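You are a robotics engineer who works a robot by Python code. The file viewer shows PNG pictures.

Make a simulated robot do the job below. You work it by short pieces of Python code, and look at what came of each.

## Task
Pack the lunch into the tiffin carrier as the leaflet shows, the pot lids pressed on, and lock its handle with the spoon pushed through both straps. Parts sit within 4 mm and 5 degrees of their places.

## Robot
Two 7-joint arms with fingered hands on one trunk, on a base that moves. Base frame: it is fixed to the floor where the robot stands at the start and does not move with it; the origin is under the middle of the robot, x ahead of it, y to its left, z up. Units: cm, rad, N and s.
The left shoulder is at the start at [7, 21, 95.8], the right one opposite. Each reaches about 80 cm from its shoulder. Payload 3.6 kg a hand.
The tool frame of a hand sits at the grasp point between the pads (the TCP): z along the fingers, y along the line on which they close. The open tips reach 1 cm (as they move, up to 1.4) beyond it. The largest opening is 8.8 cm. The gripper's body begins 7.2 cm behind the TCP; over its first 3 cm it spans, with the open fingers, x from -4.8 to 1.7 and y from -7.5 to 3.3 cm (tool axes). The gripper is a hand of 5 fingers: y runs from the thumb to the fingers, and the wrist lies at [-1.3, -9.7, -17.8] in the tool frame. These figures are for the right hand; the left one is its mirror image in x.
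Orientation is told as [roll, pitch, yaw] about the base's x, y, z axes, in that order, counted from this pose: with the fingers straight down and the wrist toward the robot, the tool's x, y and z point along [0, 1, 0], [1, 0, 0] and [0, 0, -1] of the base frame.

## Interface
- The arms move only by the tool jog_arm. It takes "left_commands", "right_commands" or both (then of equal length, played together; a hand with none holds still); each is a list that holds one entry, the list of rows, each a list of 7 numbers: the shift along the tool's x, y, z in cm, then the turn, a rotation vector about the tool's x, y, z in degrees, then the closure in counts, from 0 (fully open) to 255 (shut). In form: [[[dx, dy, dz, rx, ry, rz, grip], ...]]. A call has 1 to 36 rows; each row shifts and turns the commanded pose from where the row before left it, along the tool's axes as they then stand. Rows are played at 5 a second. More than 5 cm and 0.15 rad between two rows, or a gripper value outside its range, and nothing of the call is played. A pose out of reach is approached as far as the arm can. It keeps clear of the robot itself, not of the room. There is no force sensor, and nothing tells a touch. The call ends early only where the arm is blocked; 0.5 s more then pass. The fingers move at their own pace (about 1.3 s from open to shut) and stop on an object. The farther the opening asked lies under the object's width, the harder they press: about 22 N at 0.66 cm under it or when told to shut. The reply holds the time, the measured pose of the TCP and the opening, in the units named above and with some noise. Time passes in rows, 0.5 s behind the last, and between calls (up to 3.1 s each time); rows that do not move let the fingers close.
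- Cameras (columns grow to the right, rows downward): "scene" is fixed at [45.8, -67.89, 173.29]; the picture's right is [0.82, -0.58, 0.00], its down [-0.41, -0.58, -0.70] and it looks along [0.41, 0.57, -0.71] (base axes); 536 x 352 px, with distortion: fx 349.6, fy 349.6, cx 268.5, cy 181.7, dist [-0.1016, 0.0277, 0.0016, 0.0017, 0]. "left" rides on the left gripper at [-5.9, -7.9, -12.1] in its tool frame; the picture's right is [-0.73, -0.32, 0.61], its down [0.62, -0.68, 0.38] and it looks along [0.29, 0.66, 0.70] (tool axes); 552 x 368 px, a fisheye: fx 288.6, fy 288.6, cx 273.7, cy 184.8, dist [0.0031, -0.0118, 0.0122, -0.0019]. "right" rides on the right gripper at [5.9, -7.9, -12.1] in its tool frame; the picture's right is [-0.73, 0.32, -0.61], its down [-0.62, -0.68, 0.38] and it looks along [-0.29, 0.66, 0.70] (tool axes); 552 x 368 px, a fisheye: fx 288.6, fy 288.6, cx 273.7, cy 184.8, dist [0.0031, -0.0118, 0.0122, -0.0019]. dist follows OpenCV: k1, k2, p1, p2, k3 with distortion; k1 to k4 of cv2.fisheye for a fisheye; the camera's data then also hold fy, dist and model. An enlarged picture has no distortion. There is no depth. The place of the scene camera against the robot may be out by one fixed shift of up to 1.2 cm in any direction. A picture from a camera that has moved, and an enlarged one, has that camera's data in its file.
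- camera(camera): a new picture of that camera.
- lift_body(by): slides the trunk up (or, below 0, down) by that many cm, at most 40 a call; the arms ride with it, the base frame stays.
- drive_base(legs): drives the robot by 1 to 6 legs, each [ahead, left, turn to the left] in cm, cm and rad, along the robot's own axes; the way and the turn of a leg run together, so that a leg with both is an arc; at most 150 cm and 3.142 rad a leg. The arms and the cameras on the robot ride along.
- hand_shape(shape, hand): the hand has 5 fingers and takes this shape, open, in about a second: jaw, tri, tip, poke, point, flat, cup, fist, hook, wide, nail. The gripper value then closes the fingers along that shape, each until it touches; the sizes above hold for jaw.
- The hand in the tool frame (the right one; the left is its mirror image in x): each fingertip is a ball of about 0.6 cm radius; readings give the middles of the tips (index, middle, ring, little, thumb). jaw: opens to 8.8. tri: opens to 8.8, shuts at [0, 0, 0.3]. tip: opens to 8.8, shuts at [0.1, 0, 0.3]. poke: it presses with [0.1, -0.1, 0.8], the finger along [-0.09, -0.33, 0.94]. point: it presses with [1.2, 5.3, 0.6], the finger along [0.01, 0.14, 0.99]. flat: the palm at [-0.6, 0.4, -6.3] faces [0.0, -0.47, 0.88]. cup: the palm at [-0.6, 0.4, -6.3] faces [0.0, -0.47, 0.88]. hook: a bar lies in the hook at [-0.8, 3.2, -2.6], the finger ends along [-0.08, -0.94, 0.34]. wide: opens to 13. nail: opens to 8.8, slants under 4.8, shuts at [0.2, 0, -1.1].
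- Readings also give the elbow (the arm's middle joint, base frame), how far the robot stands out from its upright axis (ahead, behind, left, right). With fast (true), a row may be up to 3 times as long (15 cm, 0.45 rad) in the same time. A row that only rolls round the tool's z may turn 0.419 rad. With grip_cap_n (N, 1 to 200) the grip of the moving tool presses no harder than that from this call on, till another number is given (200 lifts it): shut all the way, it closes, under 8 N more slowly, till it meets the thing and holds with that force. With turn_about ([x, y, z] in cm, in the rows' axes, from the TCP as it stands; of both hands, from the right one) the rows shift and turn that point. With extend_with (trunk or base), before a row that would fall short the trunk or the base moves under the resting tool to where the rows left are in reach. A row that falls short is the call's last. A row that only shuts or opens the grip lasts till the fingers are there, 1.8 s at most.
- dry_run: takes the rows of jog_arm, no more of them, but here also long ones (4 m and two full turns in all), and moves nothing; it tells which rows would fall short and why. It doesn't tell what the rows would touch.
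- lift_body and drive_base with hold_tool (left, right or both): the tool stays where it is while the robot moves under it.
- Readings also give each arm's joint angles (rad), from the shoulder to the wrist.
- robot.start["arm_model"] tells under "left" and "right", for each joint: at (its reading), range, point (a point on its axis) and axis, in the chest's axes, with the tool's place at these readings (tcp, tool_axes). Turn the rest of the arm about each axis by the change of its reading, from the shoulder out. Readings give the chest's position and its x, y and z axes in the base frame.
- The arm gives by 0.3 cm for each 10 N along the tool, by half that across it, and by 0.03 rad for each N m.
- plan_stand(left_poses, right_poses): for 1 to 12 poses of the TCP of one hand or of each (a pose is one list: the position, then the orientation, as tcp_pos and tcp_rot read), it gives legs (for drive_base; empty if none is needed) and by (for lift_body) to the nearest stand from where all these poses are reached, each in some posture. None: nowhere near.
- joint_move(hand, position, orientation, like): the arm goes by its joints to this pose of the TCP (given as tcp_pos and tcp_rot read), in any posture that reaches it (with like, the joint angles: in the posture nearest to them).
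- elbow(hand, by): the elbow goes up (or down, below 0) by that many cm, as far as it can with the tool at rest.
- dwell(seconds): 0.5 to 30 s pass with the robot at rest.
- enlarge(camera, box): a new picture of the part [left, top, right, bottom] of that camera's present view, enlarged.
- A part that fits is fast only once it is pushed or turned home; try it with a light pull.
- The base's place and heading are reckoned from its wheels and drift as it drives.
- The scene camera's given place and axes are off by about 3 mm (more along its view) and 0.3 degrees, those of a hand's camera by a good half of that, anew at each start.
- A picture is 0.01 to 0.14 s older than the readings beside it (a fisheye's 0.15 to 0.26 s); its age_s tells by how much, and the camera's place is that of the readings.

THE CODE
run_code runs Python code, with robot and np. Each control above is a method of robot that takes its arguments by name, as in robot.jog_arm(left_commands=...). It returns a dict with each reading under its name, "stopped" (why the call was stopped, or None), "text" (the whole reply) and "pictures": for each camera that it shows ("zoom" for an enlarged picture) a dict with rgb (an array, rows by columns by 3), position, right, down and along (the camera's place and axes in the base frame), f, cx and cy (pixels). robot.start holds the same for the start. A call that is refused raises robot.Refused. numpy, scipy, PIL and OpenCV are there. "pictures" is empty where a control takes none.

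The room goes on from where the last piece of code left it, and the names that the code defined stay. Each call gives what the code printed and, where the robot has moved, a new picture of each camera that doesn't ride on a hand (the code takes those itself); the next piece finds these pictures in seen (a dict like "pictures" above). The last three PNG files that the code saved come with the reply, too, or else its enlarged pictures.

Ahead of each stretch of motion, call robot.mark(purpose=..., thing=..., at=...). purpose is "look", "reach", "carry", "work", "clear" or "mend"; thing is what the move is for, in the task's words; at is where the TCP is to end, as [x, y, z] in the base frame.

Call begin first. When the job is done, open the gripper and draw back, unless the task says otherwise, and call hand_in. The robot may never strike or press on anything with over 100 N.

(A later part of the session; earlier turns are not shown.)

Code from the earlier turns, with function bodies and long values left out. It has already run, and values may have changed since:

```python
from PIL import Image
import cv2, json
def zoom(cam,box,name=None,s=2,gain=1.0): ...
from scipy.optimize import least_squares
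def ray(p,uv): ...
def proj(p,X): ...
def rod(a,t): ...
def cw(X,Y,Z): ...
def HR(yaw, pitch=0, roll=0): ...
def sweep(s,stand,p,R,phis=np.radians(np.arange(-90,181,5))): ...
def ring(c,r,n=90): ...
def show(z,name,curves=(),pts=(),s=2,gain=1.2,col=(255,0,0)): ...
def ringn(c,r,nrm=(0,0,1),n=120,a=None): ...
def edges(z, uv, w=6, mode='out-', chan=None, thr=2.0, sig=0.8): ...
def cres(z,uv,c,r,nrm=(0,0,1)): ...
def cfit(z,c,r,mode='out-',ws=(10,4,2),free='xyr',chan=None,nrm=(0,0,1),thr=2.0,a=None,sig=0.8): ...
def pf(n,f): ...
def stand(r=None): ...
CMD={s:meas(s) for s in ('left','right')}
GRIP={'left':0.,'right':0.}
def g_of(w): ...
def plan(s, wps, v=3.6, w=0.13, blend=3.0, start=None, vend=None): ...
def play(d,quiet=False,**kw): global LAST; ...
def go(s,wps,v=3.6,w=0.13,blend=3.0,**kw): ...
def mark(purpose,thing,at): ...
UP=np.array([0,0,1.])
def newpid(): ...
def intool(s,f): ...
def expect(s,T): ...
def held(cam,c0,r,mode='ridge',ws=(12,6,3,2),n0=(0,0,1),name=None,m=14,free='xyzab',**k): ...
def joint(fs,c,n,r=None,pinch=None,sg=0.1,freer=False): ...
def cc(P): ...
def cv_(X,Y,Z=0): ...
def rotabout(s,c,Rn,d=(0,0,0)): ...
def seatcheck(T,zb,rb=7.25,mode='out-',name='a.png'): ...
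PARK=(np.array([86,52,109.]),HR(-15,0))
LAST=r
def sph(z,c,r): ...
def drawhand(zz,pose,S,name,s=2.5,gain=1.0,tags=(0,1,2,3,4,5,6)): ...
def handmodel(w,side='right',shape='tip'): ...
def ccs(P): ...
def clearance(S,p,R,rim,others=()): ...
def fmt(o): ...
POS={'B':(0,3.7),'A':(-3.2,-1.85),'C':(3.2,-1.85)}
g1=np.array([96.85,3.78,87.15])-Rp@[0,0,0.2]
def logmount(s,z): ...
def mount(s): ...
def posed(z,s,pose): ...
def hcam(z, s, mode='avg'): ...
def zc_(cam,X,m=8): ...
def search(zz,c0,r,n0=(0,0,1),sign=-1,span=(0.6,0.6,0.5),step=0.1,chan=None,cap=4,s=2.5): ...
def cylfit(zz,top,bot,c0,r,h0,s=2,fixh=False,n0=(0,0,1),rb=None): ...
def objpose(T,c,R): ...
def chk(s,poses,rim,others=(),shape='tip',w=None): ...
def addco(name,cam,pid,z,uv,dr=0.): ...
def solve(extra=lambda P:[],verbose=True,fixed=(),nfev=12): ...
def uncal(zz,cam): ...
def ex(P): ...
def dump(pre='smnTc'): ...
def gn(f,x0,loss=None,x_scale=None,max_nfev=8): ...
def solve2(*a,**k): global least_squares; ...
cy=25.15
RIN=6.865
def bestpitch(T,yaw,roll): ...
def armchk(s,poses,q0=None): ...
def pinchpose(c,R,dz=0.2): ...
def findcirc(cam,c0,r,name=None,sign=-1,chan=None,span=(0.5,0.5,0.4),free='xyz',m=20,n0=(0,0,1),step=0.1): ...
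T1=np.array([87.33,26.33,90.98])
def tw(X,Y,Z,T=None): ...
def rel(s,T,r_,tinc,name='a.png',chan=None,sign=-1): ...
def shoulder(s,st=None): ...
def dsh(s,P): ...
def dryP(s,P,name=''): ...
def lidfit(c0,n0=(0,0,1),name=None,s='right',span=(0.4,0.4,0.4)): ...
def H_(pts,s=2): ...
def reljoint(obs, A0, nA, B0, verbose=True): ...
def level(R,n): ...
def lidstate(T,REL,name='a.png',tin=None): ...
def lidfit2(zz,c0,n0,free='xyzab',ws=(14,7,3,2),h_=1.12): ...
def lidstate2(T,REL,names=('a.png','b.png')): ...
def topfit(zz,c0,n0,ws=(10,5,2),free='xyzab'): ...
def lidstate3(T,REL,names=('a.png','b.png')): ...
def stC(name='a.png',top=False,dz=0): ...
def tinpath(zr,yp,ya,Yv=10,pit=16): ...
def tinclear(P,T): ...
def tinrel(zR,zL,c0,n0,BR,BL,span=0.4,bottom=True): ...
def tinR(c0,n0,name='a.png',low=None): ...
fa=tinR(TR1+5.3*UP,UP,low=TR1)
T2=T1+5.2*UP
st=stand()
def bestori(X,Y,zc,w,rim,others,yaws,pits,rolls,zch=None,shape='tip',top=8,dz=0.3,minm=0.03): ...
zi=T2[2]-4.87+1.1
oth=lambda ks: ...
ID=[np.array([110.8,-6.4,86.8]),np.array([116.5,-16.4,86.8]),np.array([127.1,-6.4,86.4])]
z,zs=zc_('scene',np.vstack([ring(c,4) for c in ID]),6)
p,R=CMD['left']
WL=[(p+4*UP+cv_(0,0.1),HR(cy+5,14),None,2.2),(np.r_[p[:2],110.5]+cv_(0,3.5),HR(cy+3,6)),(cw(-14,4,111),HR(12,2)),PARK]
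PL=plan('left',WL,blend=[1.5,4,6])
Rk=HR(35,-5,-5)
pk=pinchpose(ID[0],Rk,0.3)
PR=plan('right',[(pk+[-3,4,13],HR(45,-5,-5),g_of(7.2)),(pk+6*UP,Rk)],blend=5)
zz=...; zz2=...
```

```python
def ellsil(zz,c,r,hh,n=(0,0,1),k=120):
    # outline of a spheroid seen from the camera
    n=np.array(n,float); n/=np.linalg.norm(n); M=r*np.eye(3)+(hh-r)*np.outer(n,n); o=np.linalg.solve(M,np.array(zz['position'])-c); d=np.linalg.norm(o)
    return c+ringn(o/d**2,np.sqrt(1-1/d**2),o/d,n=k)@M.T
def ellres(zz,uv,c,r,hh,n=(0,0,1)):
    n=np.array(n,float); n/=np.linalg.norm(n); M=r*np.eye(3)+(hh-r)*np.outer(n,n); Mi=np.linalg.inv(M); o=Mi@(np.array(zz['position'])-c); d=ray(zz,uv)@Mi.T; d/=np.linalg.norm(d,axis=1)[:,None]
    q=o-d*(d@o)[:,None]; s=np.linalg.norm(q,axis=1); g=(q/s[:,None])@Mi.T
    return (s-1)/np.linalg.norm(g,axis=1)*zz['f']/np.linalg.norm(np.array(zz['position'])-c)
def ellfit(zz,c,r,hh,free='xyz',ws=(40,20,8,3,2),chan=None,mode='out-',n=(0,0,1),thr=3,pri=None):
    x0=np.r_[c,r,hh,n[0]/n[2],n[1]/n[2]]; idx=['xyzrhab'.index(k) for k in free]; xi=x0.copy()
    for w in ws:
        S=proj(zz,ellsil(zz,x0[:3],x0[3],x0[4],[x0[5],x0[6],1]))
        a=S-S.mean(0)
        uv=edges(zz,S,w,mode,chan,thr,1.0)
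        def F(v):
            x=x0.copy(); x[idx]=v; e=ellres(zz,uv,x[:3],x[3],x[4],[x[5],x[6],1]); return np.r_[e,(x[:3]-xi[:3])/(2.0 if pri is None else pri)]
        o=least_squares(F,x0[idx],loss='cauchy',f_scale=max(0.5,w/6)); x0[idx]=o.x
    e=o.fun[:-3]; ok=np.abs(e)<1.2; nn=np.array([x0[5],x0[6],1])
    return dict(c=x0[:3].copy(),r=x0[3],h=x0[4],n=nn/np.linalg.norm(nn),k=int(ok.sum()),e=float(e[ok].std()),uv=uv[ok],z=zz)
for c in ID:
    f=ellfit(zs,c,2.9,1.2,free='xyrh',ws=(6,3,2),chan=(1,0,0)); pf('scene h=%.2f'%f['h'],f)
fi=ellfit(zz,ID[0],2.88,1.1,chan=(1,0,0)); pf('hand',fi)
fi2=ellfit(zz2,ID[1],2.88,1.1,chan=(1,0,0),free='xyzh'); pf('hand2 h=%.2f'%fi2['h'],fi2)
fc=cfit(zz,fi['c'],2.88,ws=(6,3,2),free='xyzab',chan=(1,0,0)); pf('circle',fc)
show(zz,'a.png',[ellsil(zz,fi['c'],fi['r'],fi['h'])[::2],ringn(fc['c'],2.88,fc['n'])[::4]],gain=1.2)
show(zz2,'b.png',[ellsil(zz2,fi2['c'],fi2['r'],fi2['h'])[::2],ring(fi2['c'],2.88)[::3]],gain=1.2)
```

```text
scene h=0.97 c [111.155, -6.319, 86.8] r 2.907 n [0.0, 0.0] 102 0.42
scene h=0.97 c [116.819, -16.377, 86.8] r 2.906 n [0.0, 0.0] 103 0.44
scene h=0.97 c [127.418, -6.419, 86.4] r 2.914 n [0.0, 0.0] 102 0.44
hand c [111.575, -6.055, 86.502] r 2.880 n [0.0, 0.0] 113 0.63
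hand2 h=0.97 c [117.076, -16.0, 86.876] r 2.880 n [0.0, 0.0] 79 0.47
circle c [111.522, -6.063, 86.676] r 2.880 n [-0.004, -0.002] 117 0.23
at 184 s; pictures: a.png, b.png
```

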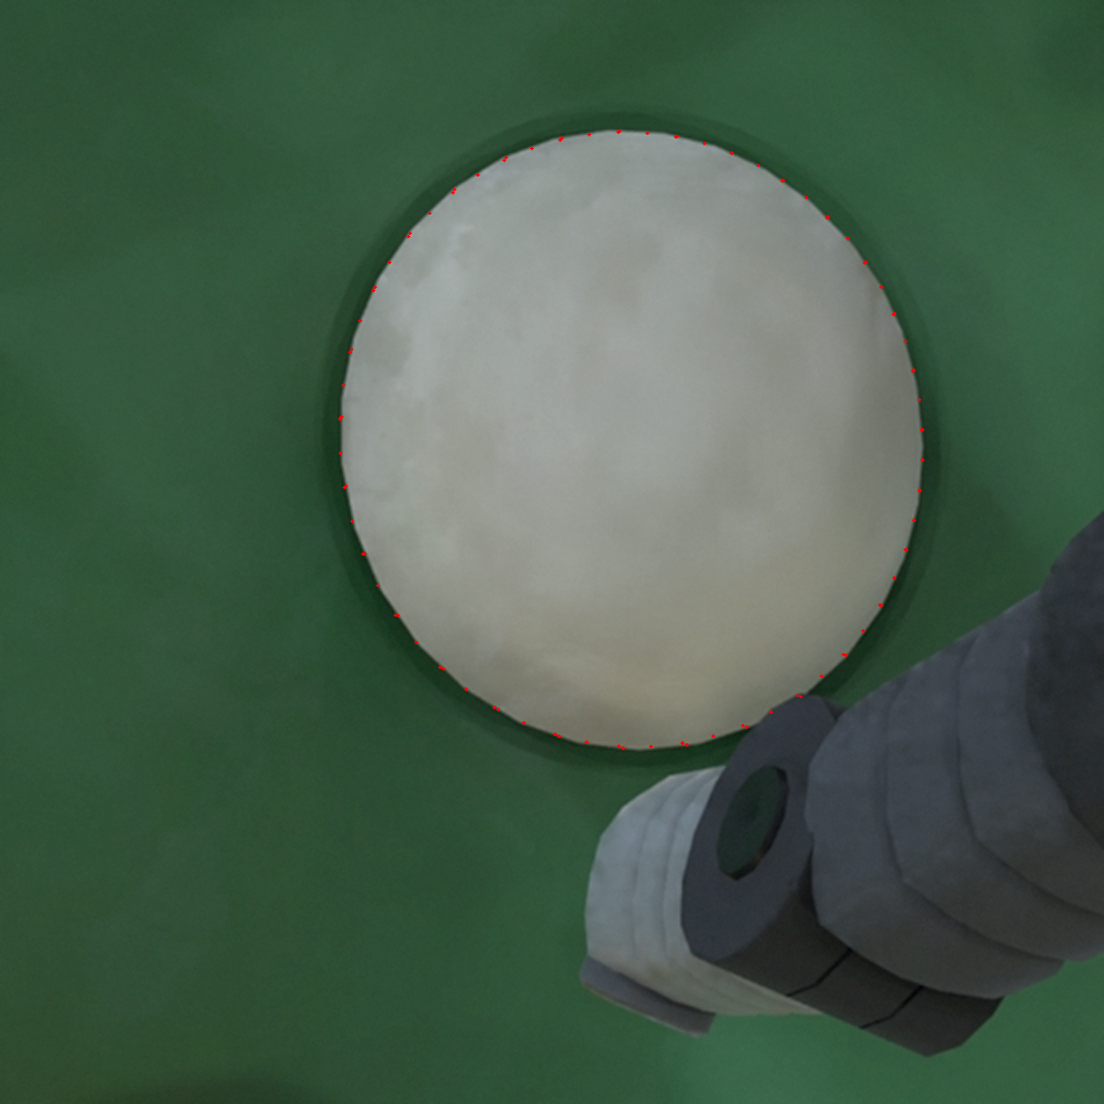

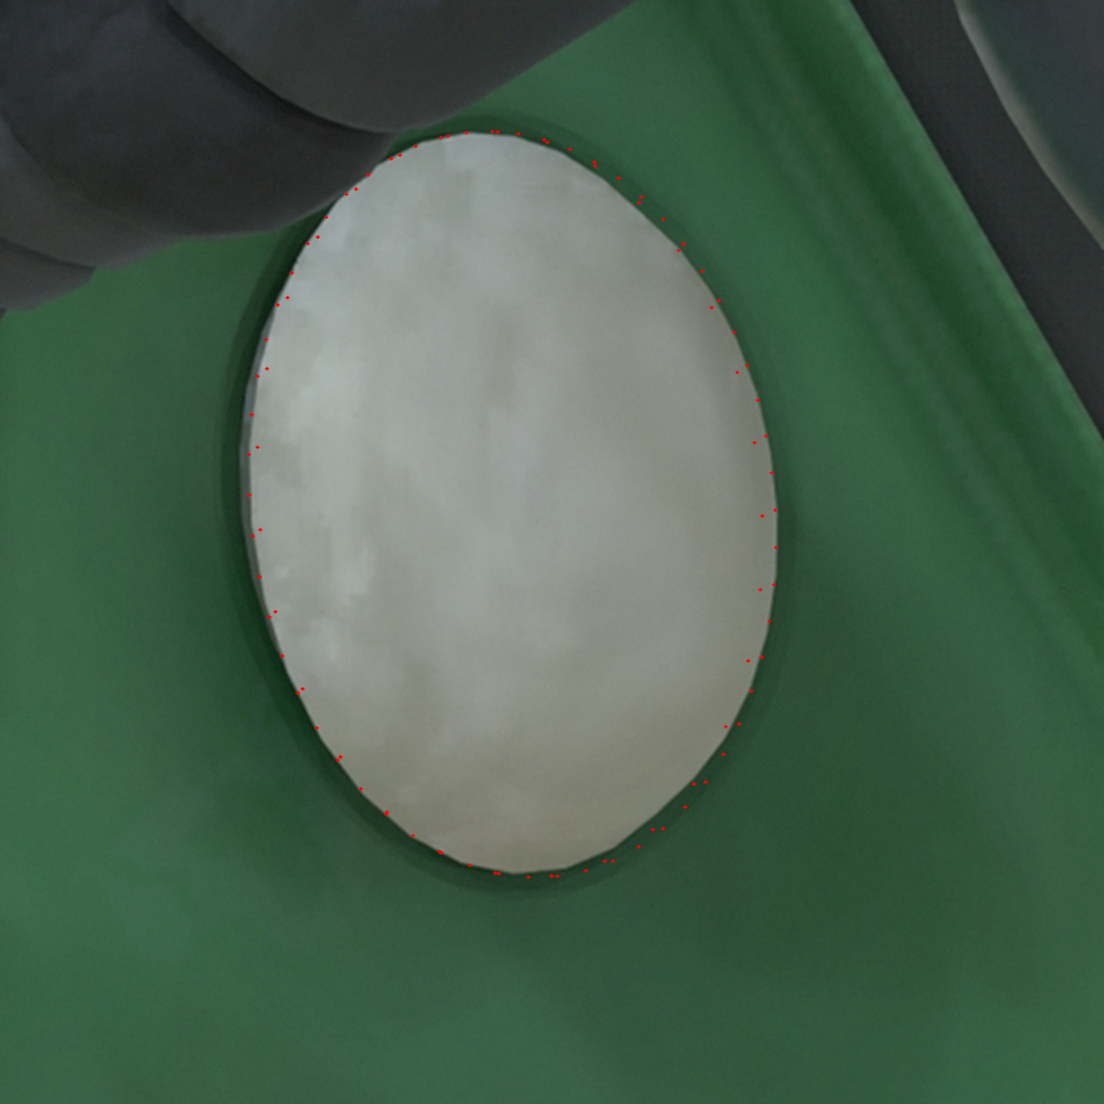

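```python
RID=2.89
def idfit(c0,name='a.png',s='right',n0=(0,0,1),span=(0.5,0.5,0.5),free='xyzab',chan=(1,0,0),ws=(8,4,2),m=16):
    z,zz=zc_(s,ringn(c0,RID+0.5,n0),m); c=search(zz,c0,RID,n0,-1,span,0.1,chan)
    f=cfit(zz,c,RID,ws=ws,free=free,chan=chan,sig=1.0,nrm=n0); f['z']=zz; pf('idli',f)
    if name: show(zz,name,[ringn(f['c'],RID,f['n'])[::2]],gain=1.3)
    return f
fc=cfit(zz,fc['c'],RID,ws=(3,2),free='xyz',chan=(1,0,0)); I1=fc['c']
Rk=HR(35,0,-10); pk=pinchpose(I1-0.2*UP,Rk,0.33)
mark('reach','first idli',pk)
go('right',[(pk+2.2*UP,Rk),(pk,Rk,None,1.2)],v=2.5,blend=1)
f=idfit(I1); print(intool('right',f),LAST['right_fingertips'],'shift',pinchpose(f['c']-0.15*UP,Rk,0.33)-pk)
```

```text
t 185.0 stopped None chest [48.48, 15.88, 114.02]
  right [111.43, -5.96, 86.8] [10.0, 0.2, 35.0] w 7.05 q [1.69, 1.1, -2.06, 1.43, 2.05, -0.59, -0.29] elb [80.41, -25.53, 114.43]
  lag [-0.15  0.15  0.05] [-0.11  0.2  -0.05]
idli c [111.387, -6.334, 86.814] r 2.890 n [-0.02, 0.055] 57 0.38
(array([-0.06, -0.29, -0.08]), array([ 0.23,  0.02, -0.97])) [[-0.04, 4.22, 0.27], [-0.7, -0.3, -3.93], [-2.06, -0.6, -4.68], [-3.1, -0.7, -5.22], [0.01, -4.19, 0.23]] shift [-0.16 -0.27  0.24]
at 185 s; pictures: scene, a.png
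```

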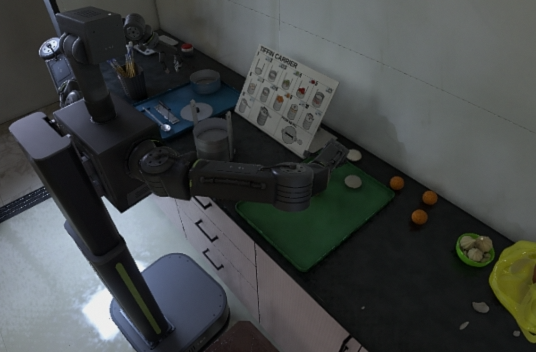

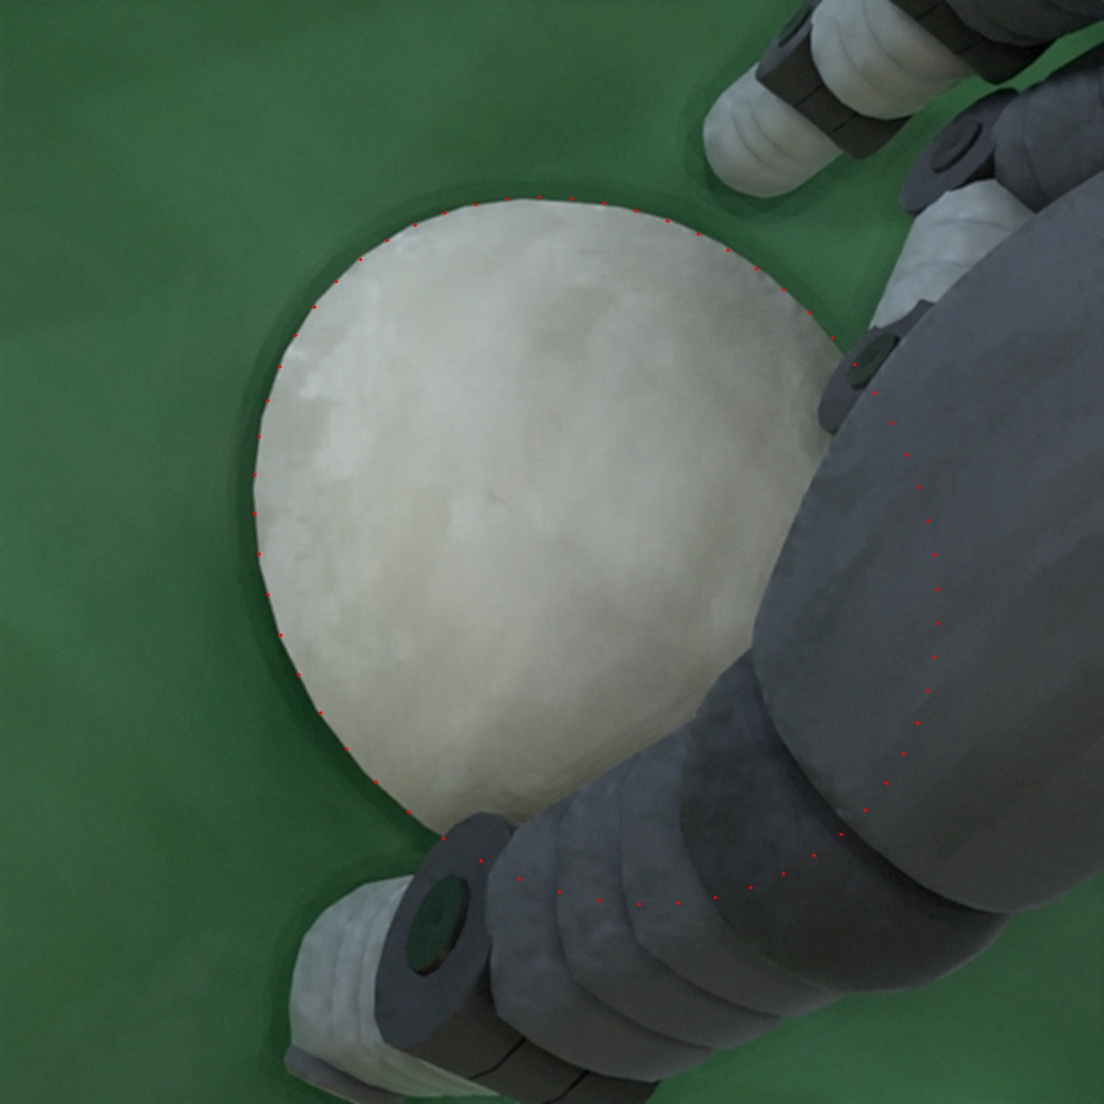

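```python
f=cfit(f['z'],f['c'],RID,ws=(4,2),free='xyz',chan=(1,0,0),sig=1.0); pf('level',f); print(intool('right',f),'shift',pinchpose(f['c']-0.15*UP,Rk,0.3)-pk)
z,zs2=zc_('scene',ring(I1,6),4); p,R=CMD['right']; tips=np.array(LAST['right_fingertips'])[[0,4]]@R.T+p
show(zs2,'b.png',[ring(f['c'],RID)[::3]],pts=tips,gain=1.8)
z,zl2=zc_('left',ring(I1,6),4); show(zl2,'c.png',[ring(f['c'],RID)[::3]],pts=tips,gain=1.5)
```

```text
level c [111.317, -6.366, 86.889] r 2.890 n [0.0, 0.0] 32 0.37
(array([-0.03, -0.36, -0.15]), array([ 0.17,  0.  , -0.98])) shift [-0.23 -0.3   0.29]
at 185 s; pictures: b.png, c.png
```

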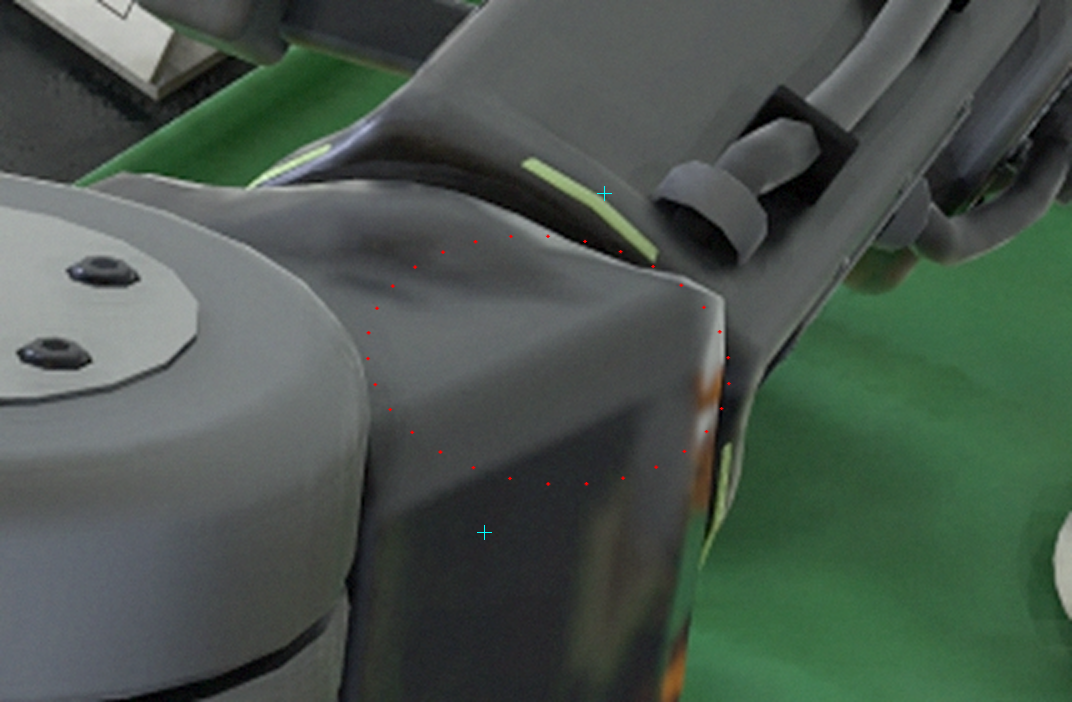

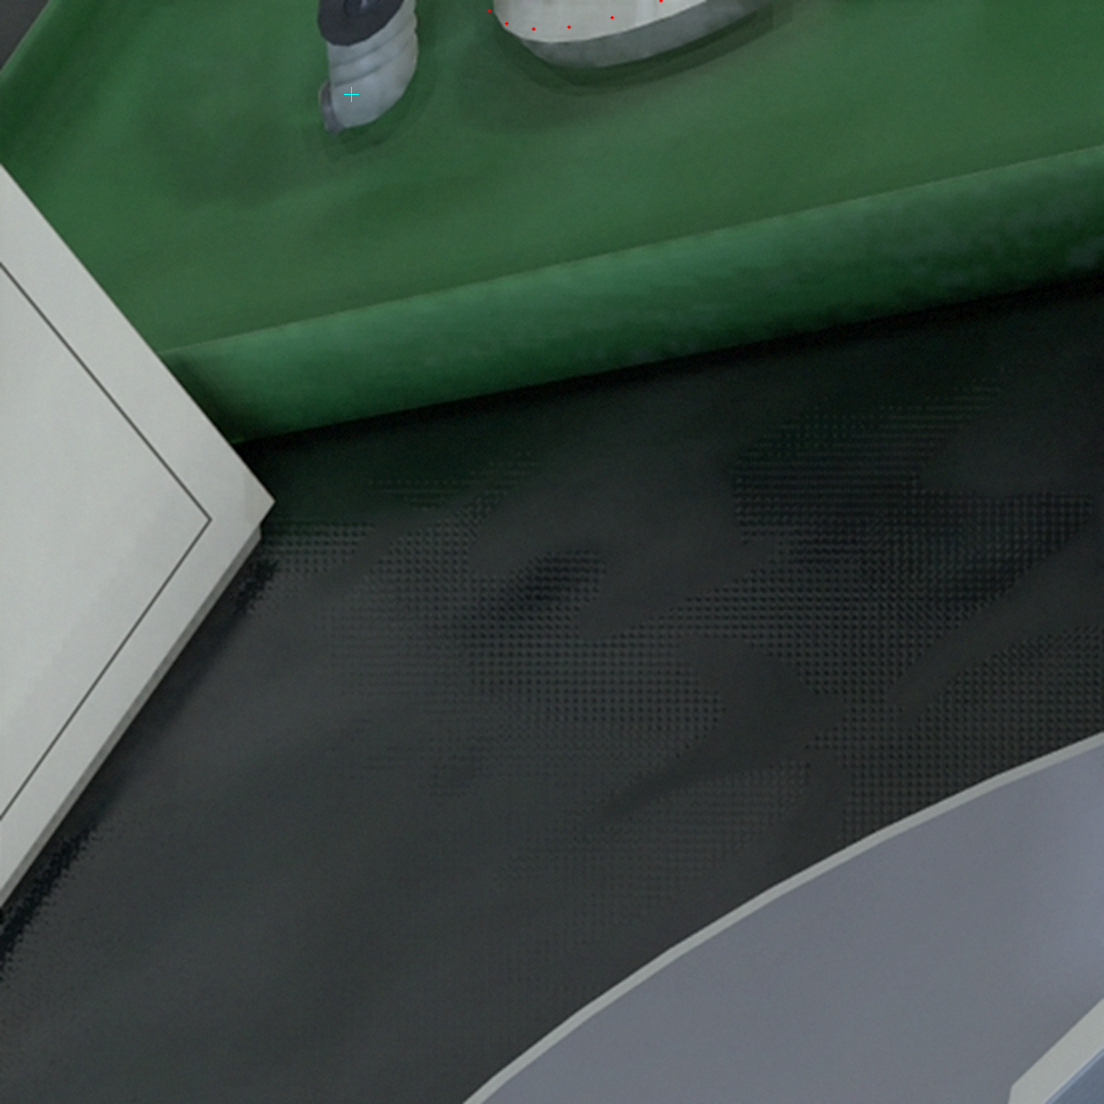

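```python
from scipy.spatial import ConvexHull
def lenspts(r,hh,pw=None):
    Rs=(r*r+hh*hh)/(2*hh); th=np.linspace(0,np.arcsin(min(1,r/Rs)),14)[1:]; a=np.linspace(0,2*np.pi,72,endpoint=False); P=[]
    for t in th:
        rr=Rs*np.sin(t); zz_=Rs*np.cos(t)-(Rs-hh)
        for sg in (1,-1): P.append(np.c_[rr*np.cos(a),rr*np.sin(a),sg*zz_+0*a])
    return np.vstack(P)
def hullof(zz,P):
    u=proj(zz,P); H=ConvexHull(u); return u[H.vertices],H.equations
def resamp(V,k=120):
    V=np.vstack([V,V[:1]]); s=np.r_[0,np.cumsum(np.linalg.norm(np.diff(V,axis=0),axis=1))]; t=np.linspace(0,s[-1],k,endpoint=False); return np.c_[np.interp(t,s,V[:,0]),np.interp(t,s,V[:,1])]
def place(P,c,ab):
    n=np.array([ab[0],ab[1],1.]); n/=np.linalg.norm(n); ax=np.cross(UP,n); s=np.linalg.norm(ax)
    return (P@rod(ax,np.arcsin(s)).T if s>1e-6 else P)+c
def hullfit(zz,fn,c,r,hh,free='xyz',ws=(16,8,3,2),chan=(1,0,0),n=(0,0,1),thr=3,pri=1.5,mode='out-'):
    x0=np.r_[c,r,hh,n[0]/n[2],n[1]/n[2]]; idx=['xyzrhab'.index(k) for k in free]; xi=x0.copy()
    for w in ws:
        V,_=hullof(zz,place(fn(x0[3],x0[4]),x0[:3],x0[5:])); uv=edges(zz,resamp(V),w,mode,chan,thr,1.0)
        def F(v):
            x=x0.copy(); x[idx]=v; _,E=hullof(zz,place(fn(x[3],x[4]),x[:3],x[5:])); return np.r_[(uv@E[:,:2].T+E[:,2]).max(1),(x[:3]-xi[:3])/pri,(x[5:]-xi[5:])/0.15]
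        o=least_squares(F,x0[idx],loss='cauchy',f_scale=max(0.5,w/6),diff_step=None,x_scale=0.1); x0[idx]=o.x
    e=o.fun[:-5]; ok=np.abs(e)<1.0; nn=np.array([x0[5],x0[6],1])
    return dict(c=x0[:3].copy(),r=x0[3],h=x0[4],n=nn/np.linalg.norm(nn),k=int(ok.sum()),e=float(e[ok].std()),uv=uv[ok],z=zz,V=resamp(hullof(zz,place(fn(x0[3],x0[4]),x0[:3],x0[5:]))[0],60))
def showuv(zz,name,uvs,gain=1.3,s=2,col=(255,0,0)):
    im=np.clip((zz['rgb']/255.)**0.8*gain*255,0,255).astype(np.uint8); im=cv2.resize(im,None,fx=s,fy=s,interpolation=cv2.INTER_CUBIC)
    for u in (np.vstack(uvs)+0.5)*s-0.5: cv2.circle(im,(int(u[0]*16),int(u[1]*16)),18,col,-1,cv2.LINE_AA,4)
    Image.fromarray(im).save(name)
g2=hullfit(zz2,lenspts,fi2['c'],RID,1.3,free='xyzh'); pf('idli2 h=%.2f'%g2['h'],g2)
g1=hullfit(f['z'],lenspts,I1,RID,g2['h'],free='xyzh'); pf('idli1 h=%.2f'%g1['h'],g1); print(intool('right',g1),'shift',pinchpose(g1['c']-0.15*UP,Rk,0.3)-pk)
for c in ID:
    g=hullfit(zs,lenspts,c,2.9,1.3,free='xyrh',ws=(6,3,2)); pf('scene h=%.2f'%g['h'],g)
showuv(zz2,'a.png',[g2['V']]); showuv(f['z'],'b.png',[g1['V']])
```

```text
idli2 h=1.88 c [117.19, -16.071, 86.612] r 2.890 n [0.0, 0.0] 92 0.46
Traceback (most recent call last):
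  File "code135", line 29, in <module>
    g1=hullfit(f['z'],lenspts,I1,RID,g2['h'],free='xyzh'); pf('idli1 h=%.2f'%g1['h'],g1); print(intool('right',g1),'shift',pinchpose(g1['c']-0.15*UP,Rk,0.3)-pk)
               ~^^^^^
KeyError: 'z'
at 185 s; pictures: none, as the robot has not moved
```

```python
z,z1=zc_('right',ring(I1,RID+0.5),16)
g1=hullfit(z1,lenspts,I1,RID,g2['h'],free='xyzh'); pf('idli1 h=%.2f'%g1['h'],g1); print(intool('right',g1),'shift',pinchpose(g1['c']-0.15*UP,Rk,0.3)-pk)
for c in ID:
    g=hullfit(zs,lenspts,c,2.9,1.6,free='xyrh',ws=(6,3,2)); pf('scene h=%.2f'%g['h'],g)
showuv(zz2,'a.png',[g2['V']]); showuv(z1,'b.png',[g1['V']])
```

```text
idli1 h=1.94 c [111.569, -6.233, 86.33] r 2.890 n [0.0, 0.0] 67 0.30
(array([-0.17, -0.08,  0.39]), array([ 0.17,  0.  , -0.98])) shift [ 0.02 -0.17 -0.27]
scene h=1.70 c [111.144, -6.331, 86.8] r 2.914 n [0.0, 0.0] 109 0.55
scene h=1.73 c [116.798, -16.392, 86.8] r 2.910 n [0.0, 0.0] 106 0.53
scene h=1.59 c [127.41, -6.421, 86.4] r 2.937 n [0.0, 0.0] 92 0.47
at 185 s; pictures: a.png, b.png
```

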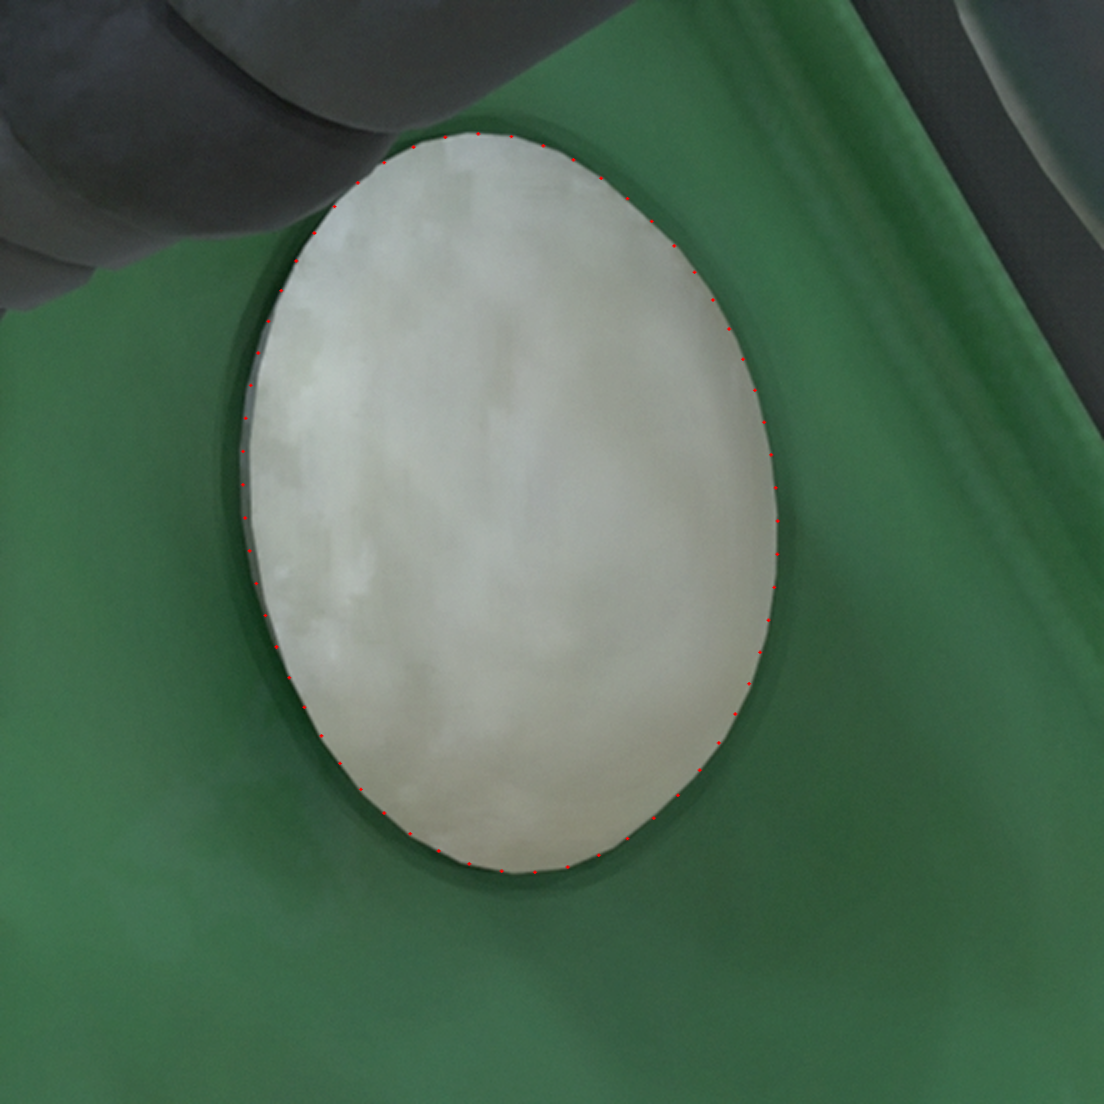

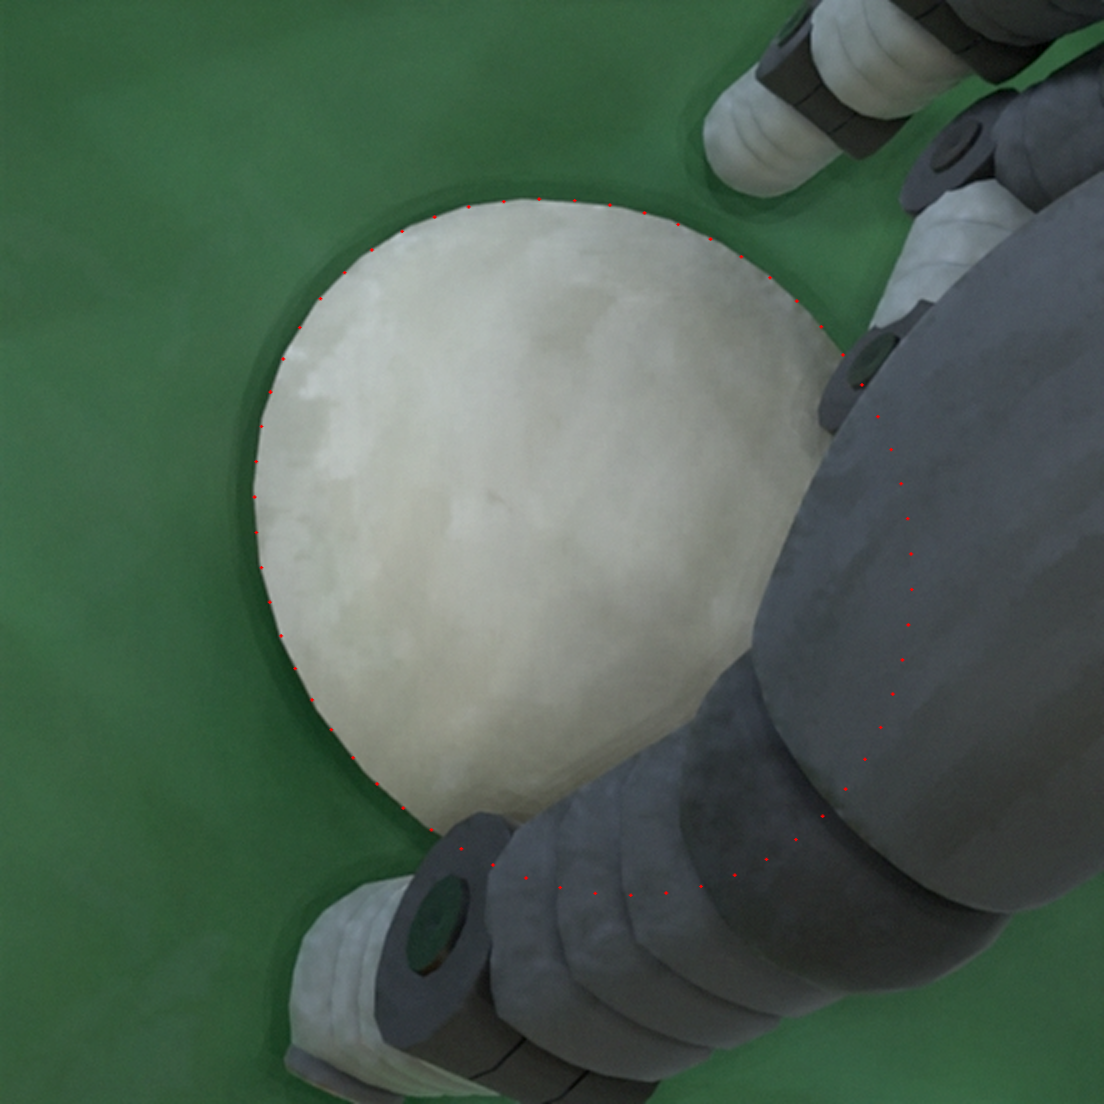

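```python
uvL=H_([(495,15),(515,35),(540,43),(580,41),(620,32),(660,18),(700,3)])
d=g1['c']-z1['position']; d/=np.linalg.norm(d)
for off in ((0,0),(5,-3)):
    o=least_squares(lambda t:cres(zl2,uvL-np.array(off),g1['c']+t[0]*d,RID),[0.0]); c=g1['c']+o.x[0]*d; print(off,o.x,c,o.fun.round(1),intool('right',dict(c=c,n=UP))[0])
```

```text
(0, 0) [-0.5] [111.3   -6.28  86.75] [-2.3 -1.1 -0.   0.5  0.8  0.9  1.5] [ 0.02 -0.33 -0.  ]
(5, -3) [-0.42] [111.34  -6.27  86.69] [-1.1 -0.6  0.1  0.3  0.4  0.3  0.8] [-0.01 -0.29  0.06]
at 185 s; pictures: none, as the robot has not moved
```

```python
p,R=CMD['right']; pk=p+R@[-0.08,-0.15,0]
play({'right':[(pk,R,GRIP['right']),(pk,R,255)]},grip_cap_n=5)
print(LAST['right_fingertips'])
mark('carry','first idli',tw(*POS['A'],zi))
go('right',[(pk+4*UP,R)],v=1.8)
HID=1.85
c0=CMD['right'][0]+R@[0,0,0.2]
z,z1=zc_('right',ring(c0,RID+0.5),16); g1=hullfit(z1,lenspts,c0,RID,HID,free='xyzab'); pf('held',g1); print(intool('right',g1),LAST['right_fingertips']); showuv(z1,'a.png',[g1['V']])
```

```text
t 186.8 stopped None chest [48.47, 15.87, 114.01]
  right [111.45, -5.96, 86.84] [9.9, 0.1, 35.0] w 5.05 q [1.69, 1.1, -2.06, 1.43, 2.05, -0.6, -0.29] elb [80.41, -25.53, 114.43]
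  lag [-0.05  0.3   0.11] [-0.14  0.04 -0.05]
[[-0.01, 3.15, 0.2], [-0.71, -0.25, -4.67], [-2.05, -0.52, -5.02], [-3.04, -0.57, -5.7], [-0.08, -3.24, 0.36]]
t 188.3 stopped None chest [48.48, 15.87, 114.01]
  right [111.51, -6.26, 90.83] [9.9, 0.1, 35.0] w 4.48 q [1.77, 1.13, -2.03, 1.46, 2.01, -0.69, -0.24] elb [79.65, -26.31, 115.55]
  lag [ 0.01 -0.    0.1 ] [-0.14  0.04 -0.05]
held c [111.378, -6.452, 90.933] r 2.890 n [0.0, 0.0] 39 0.46
(array([-0.05, -0.21, -0.21]), array([ 0.17,  0.  , -0.98])) [[-0.03, 2.74, 0.23], [-0.58, -0.18, -4.83], [-2.07, -0.4, -5.41], [-3.09, -0.47, -5.74], [0.06, -2.97, 0.22]]
at 188 s; pictures: scene, a.png
```

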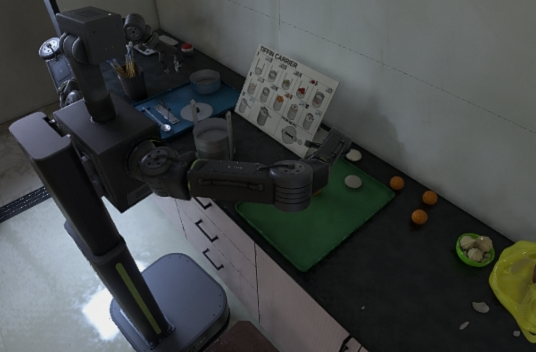

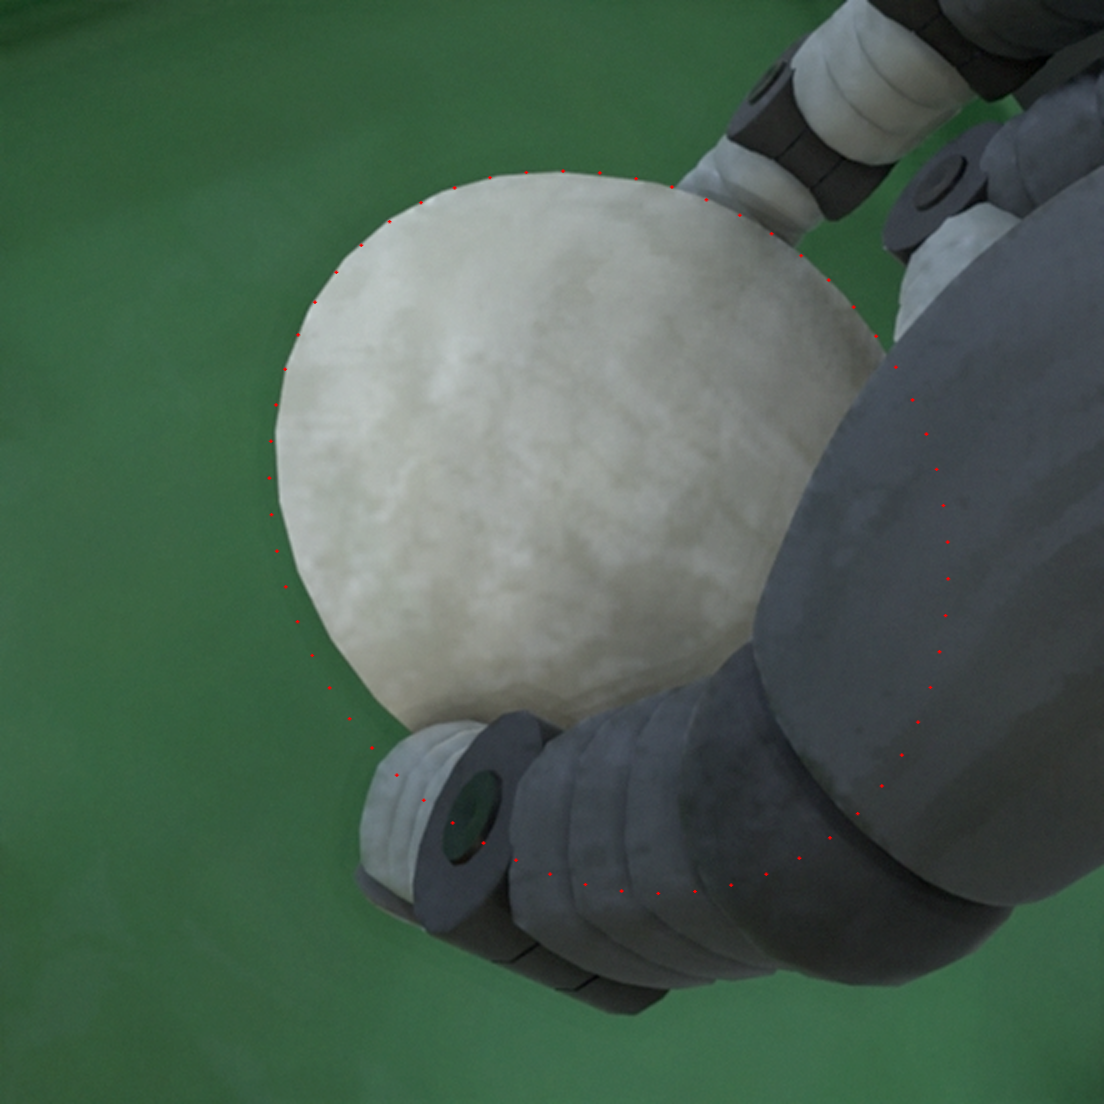

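```python
def place(P,c,ab):
    n=np.array([ab[0],ab[1],1.]); n/=np.linalg.norm(n); v=np.cross(UP,n); K=np.array([[0,-v[2],v[1]],[v[2],0,-v[0]],[-v[1],v[0],0]]); return P@(np.eye(3)+K+K@K/(1+n[2])).T+c
g1=hullfit(z1,lenspts,c0,RID,HID,free='xyzab',ws=(24,16,8,3,2)); pf('held',g1); print(intool('right',g1)); showuv(z1,'a.png',[g1['V']])
z,zl2=zc_('left',ring(c0,6),4); p,R=CMD['right']; tips=np.array(LAST['right_fingertips'])[[0,4]]@R.T+p
show(zl2,'b.png',[ringn(g1['c'],RID,g1['n'])[::3]],pts=tips,gain=1.5)
```

```text
held c [111.786, -6.198, 90.44] r 2.890 n [-0.008, 0.093] 62 0.36
(array([-0.16,  0.27,  0.27]), array([ 0.25,  0.05, -0.97]))
at 188 s; pictures: a.png, b.png
```

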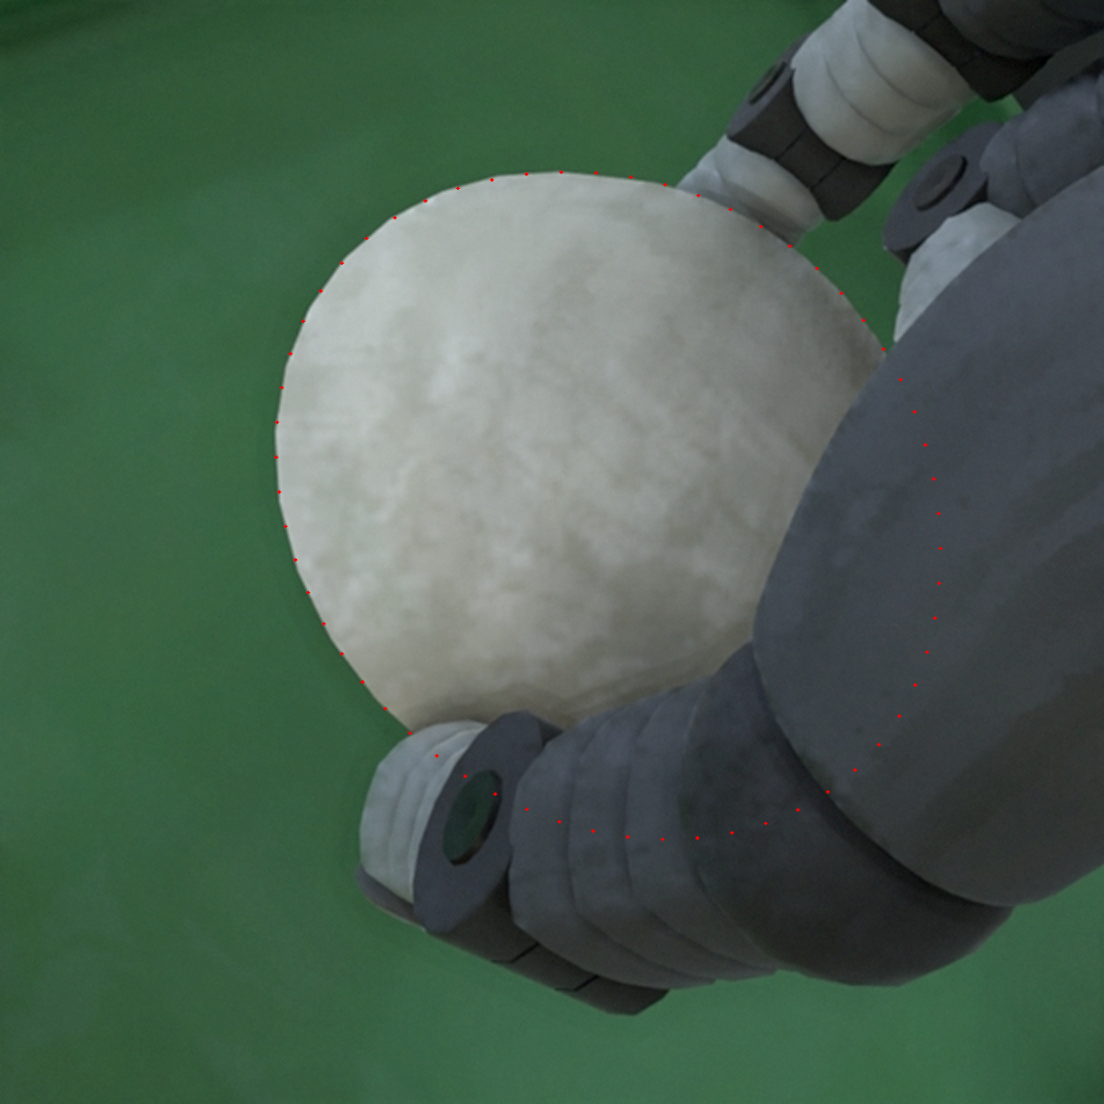

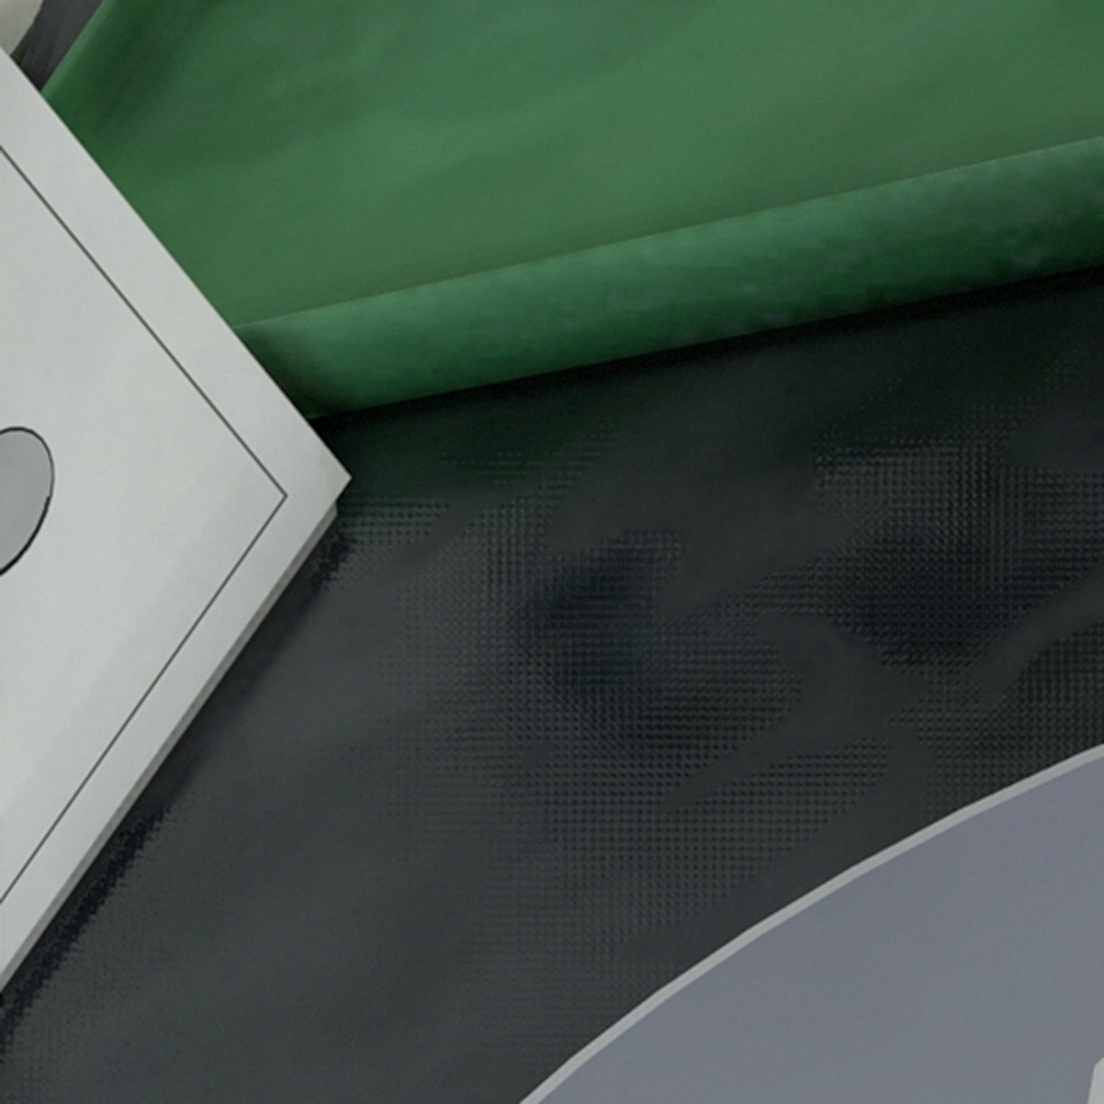

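```python
IDL=(np.array([-0.1,0.05,0.1]),intool('right',g1)[1])
def placepath(k,Rp,T,zc,hover,inoff,ztop=111.5,off=None):
    tgt=tw(*POSK[k],zc,T2); inw=-cv_(*POSK[k]); inw/=np.linalg.norm(inw)
    hov=objpose(T,tgt+hover*UP+inoff*inw,Rp); o=0.5*inw if off is None else off
    return tgt,inw,hov,[(np.r_[hov[:2],ztop]+o,Rp),(hov+3*UP+0.6*o,Rp),(hov,Rp,None,2)]
POSK=POS
Rp=HR(cy+30,0,-10)
tgt,inw,hov,W=placepath('A',Rp,IDL,zi+0.1,2.5,1.0)
wps=[(np.array([105,0,103.]),HR(38,0,-10)),(cw(12,0,111.5),HR(cy+20,0,-10))]+W
P=plan('right',wps,blend=[8,5,3,2]); print(len(P))
for q in P[-11:]: print(cc(q[0]), fmt(clearance(handmodel(5.0),q[0],q[1],T2[2])))
def idstate(T,names=('a.png','b.png'),tin=None,fitL=True):
    tin=T2 if tin is None else tin
    c0,n0=expect('right',T)
    ft=findcirc('right',tin,RIN,sign=1,span=(0.6,0.6,0.5),m=5); ftL=findcirc('left',tin,RIN,sign=1,span=(0.5,0.5,0.4),m=5)
    z,zR=zc_('right',ring(c0,RID+0.8),16); show(zR,names[0],[ringn(c0,RID,n0)[::3]],gain=1.3)
    c1=c0+ftL['c']-ft['c']; z,zL=zc_('left',ring(c1,RID+0.8),8); show(zL,names[1],[ringn(c1,RID,n0)[::3]],gain=1.3)
    print('by pose',cc(c0)-cc(ft['c']))
    return c0,n0,c1,ft,ftL,zR,zL
if dryP('right',P):
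    mark('carry','first idli',objpose(IDL,tgt,Rp))
    play({'right':P})
    c0,n0,c1,ft,ftL,zR,zL=idstate(IDL)
```

```text
21
[ 13.33   0.46 110.65] strap 6.26(0) wall 14.71(0)
[  9.93  -0.07 111.32] strap 5.01(0) wall 14.43(0)
[  6.45  -0.4  111.5 ] strap 5.21(2) wall 14.50(0)
[  2.95  -0.65 111.5 ] strap 5.99(2) wall 14.51(2)
[ -0.52  -0.89 111.25] strap 6.75(0) wall 14.54(2)
[ -2.09  -1.02 108.37] strap 3.68(0) wall 11.67(0)
[ -2.13  -1.05 104.87] strap 2.82(0) wall 8.30(0)
[ -2.18  -1.08 101.36] strap 2.72(0) wall 5.08(0)
[-2.25 -1.12 98.13] strap 2.43(3) wall 2.65(0)
[-2.4  -1.21 96.03] strap 2.05(4) wall 1.92(0)
[-2.48 -1.25 95.13] strap 1.83(4) wall 1.70(0)
dry  every row is in reach
t 194.0 stopped None chest [48.32, 15.87, 113.69]
  right [84.97, 28.08, 95.0] [9.7, 0.0, 55.1] w 0.0 q [2.03, 0.43, -2.07, 2.23, 1.06, -0.66, 1.41] elb [87.48, -8.34, 125.5]
  lag [-0.05  0.21 -0.13] [-0.15 -0.21 -0.09]
right c [87.523, 26.255, 96.179] r 6.865 n [0.0, 0.0] 63 0.22
left c [87.318, 26.061, 96.117] r 6.865 n [0.0, 0.0] 64 0.16
by pose [-2.48 -1.49 -1.17]
at 195 s; pictures: scene, a.png, b.png
```

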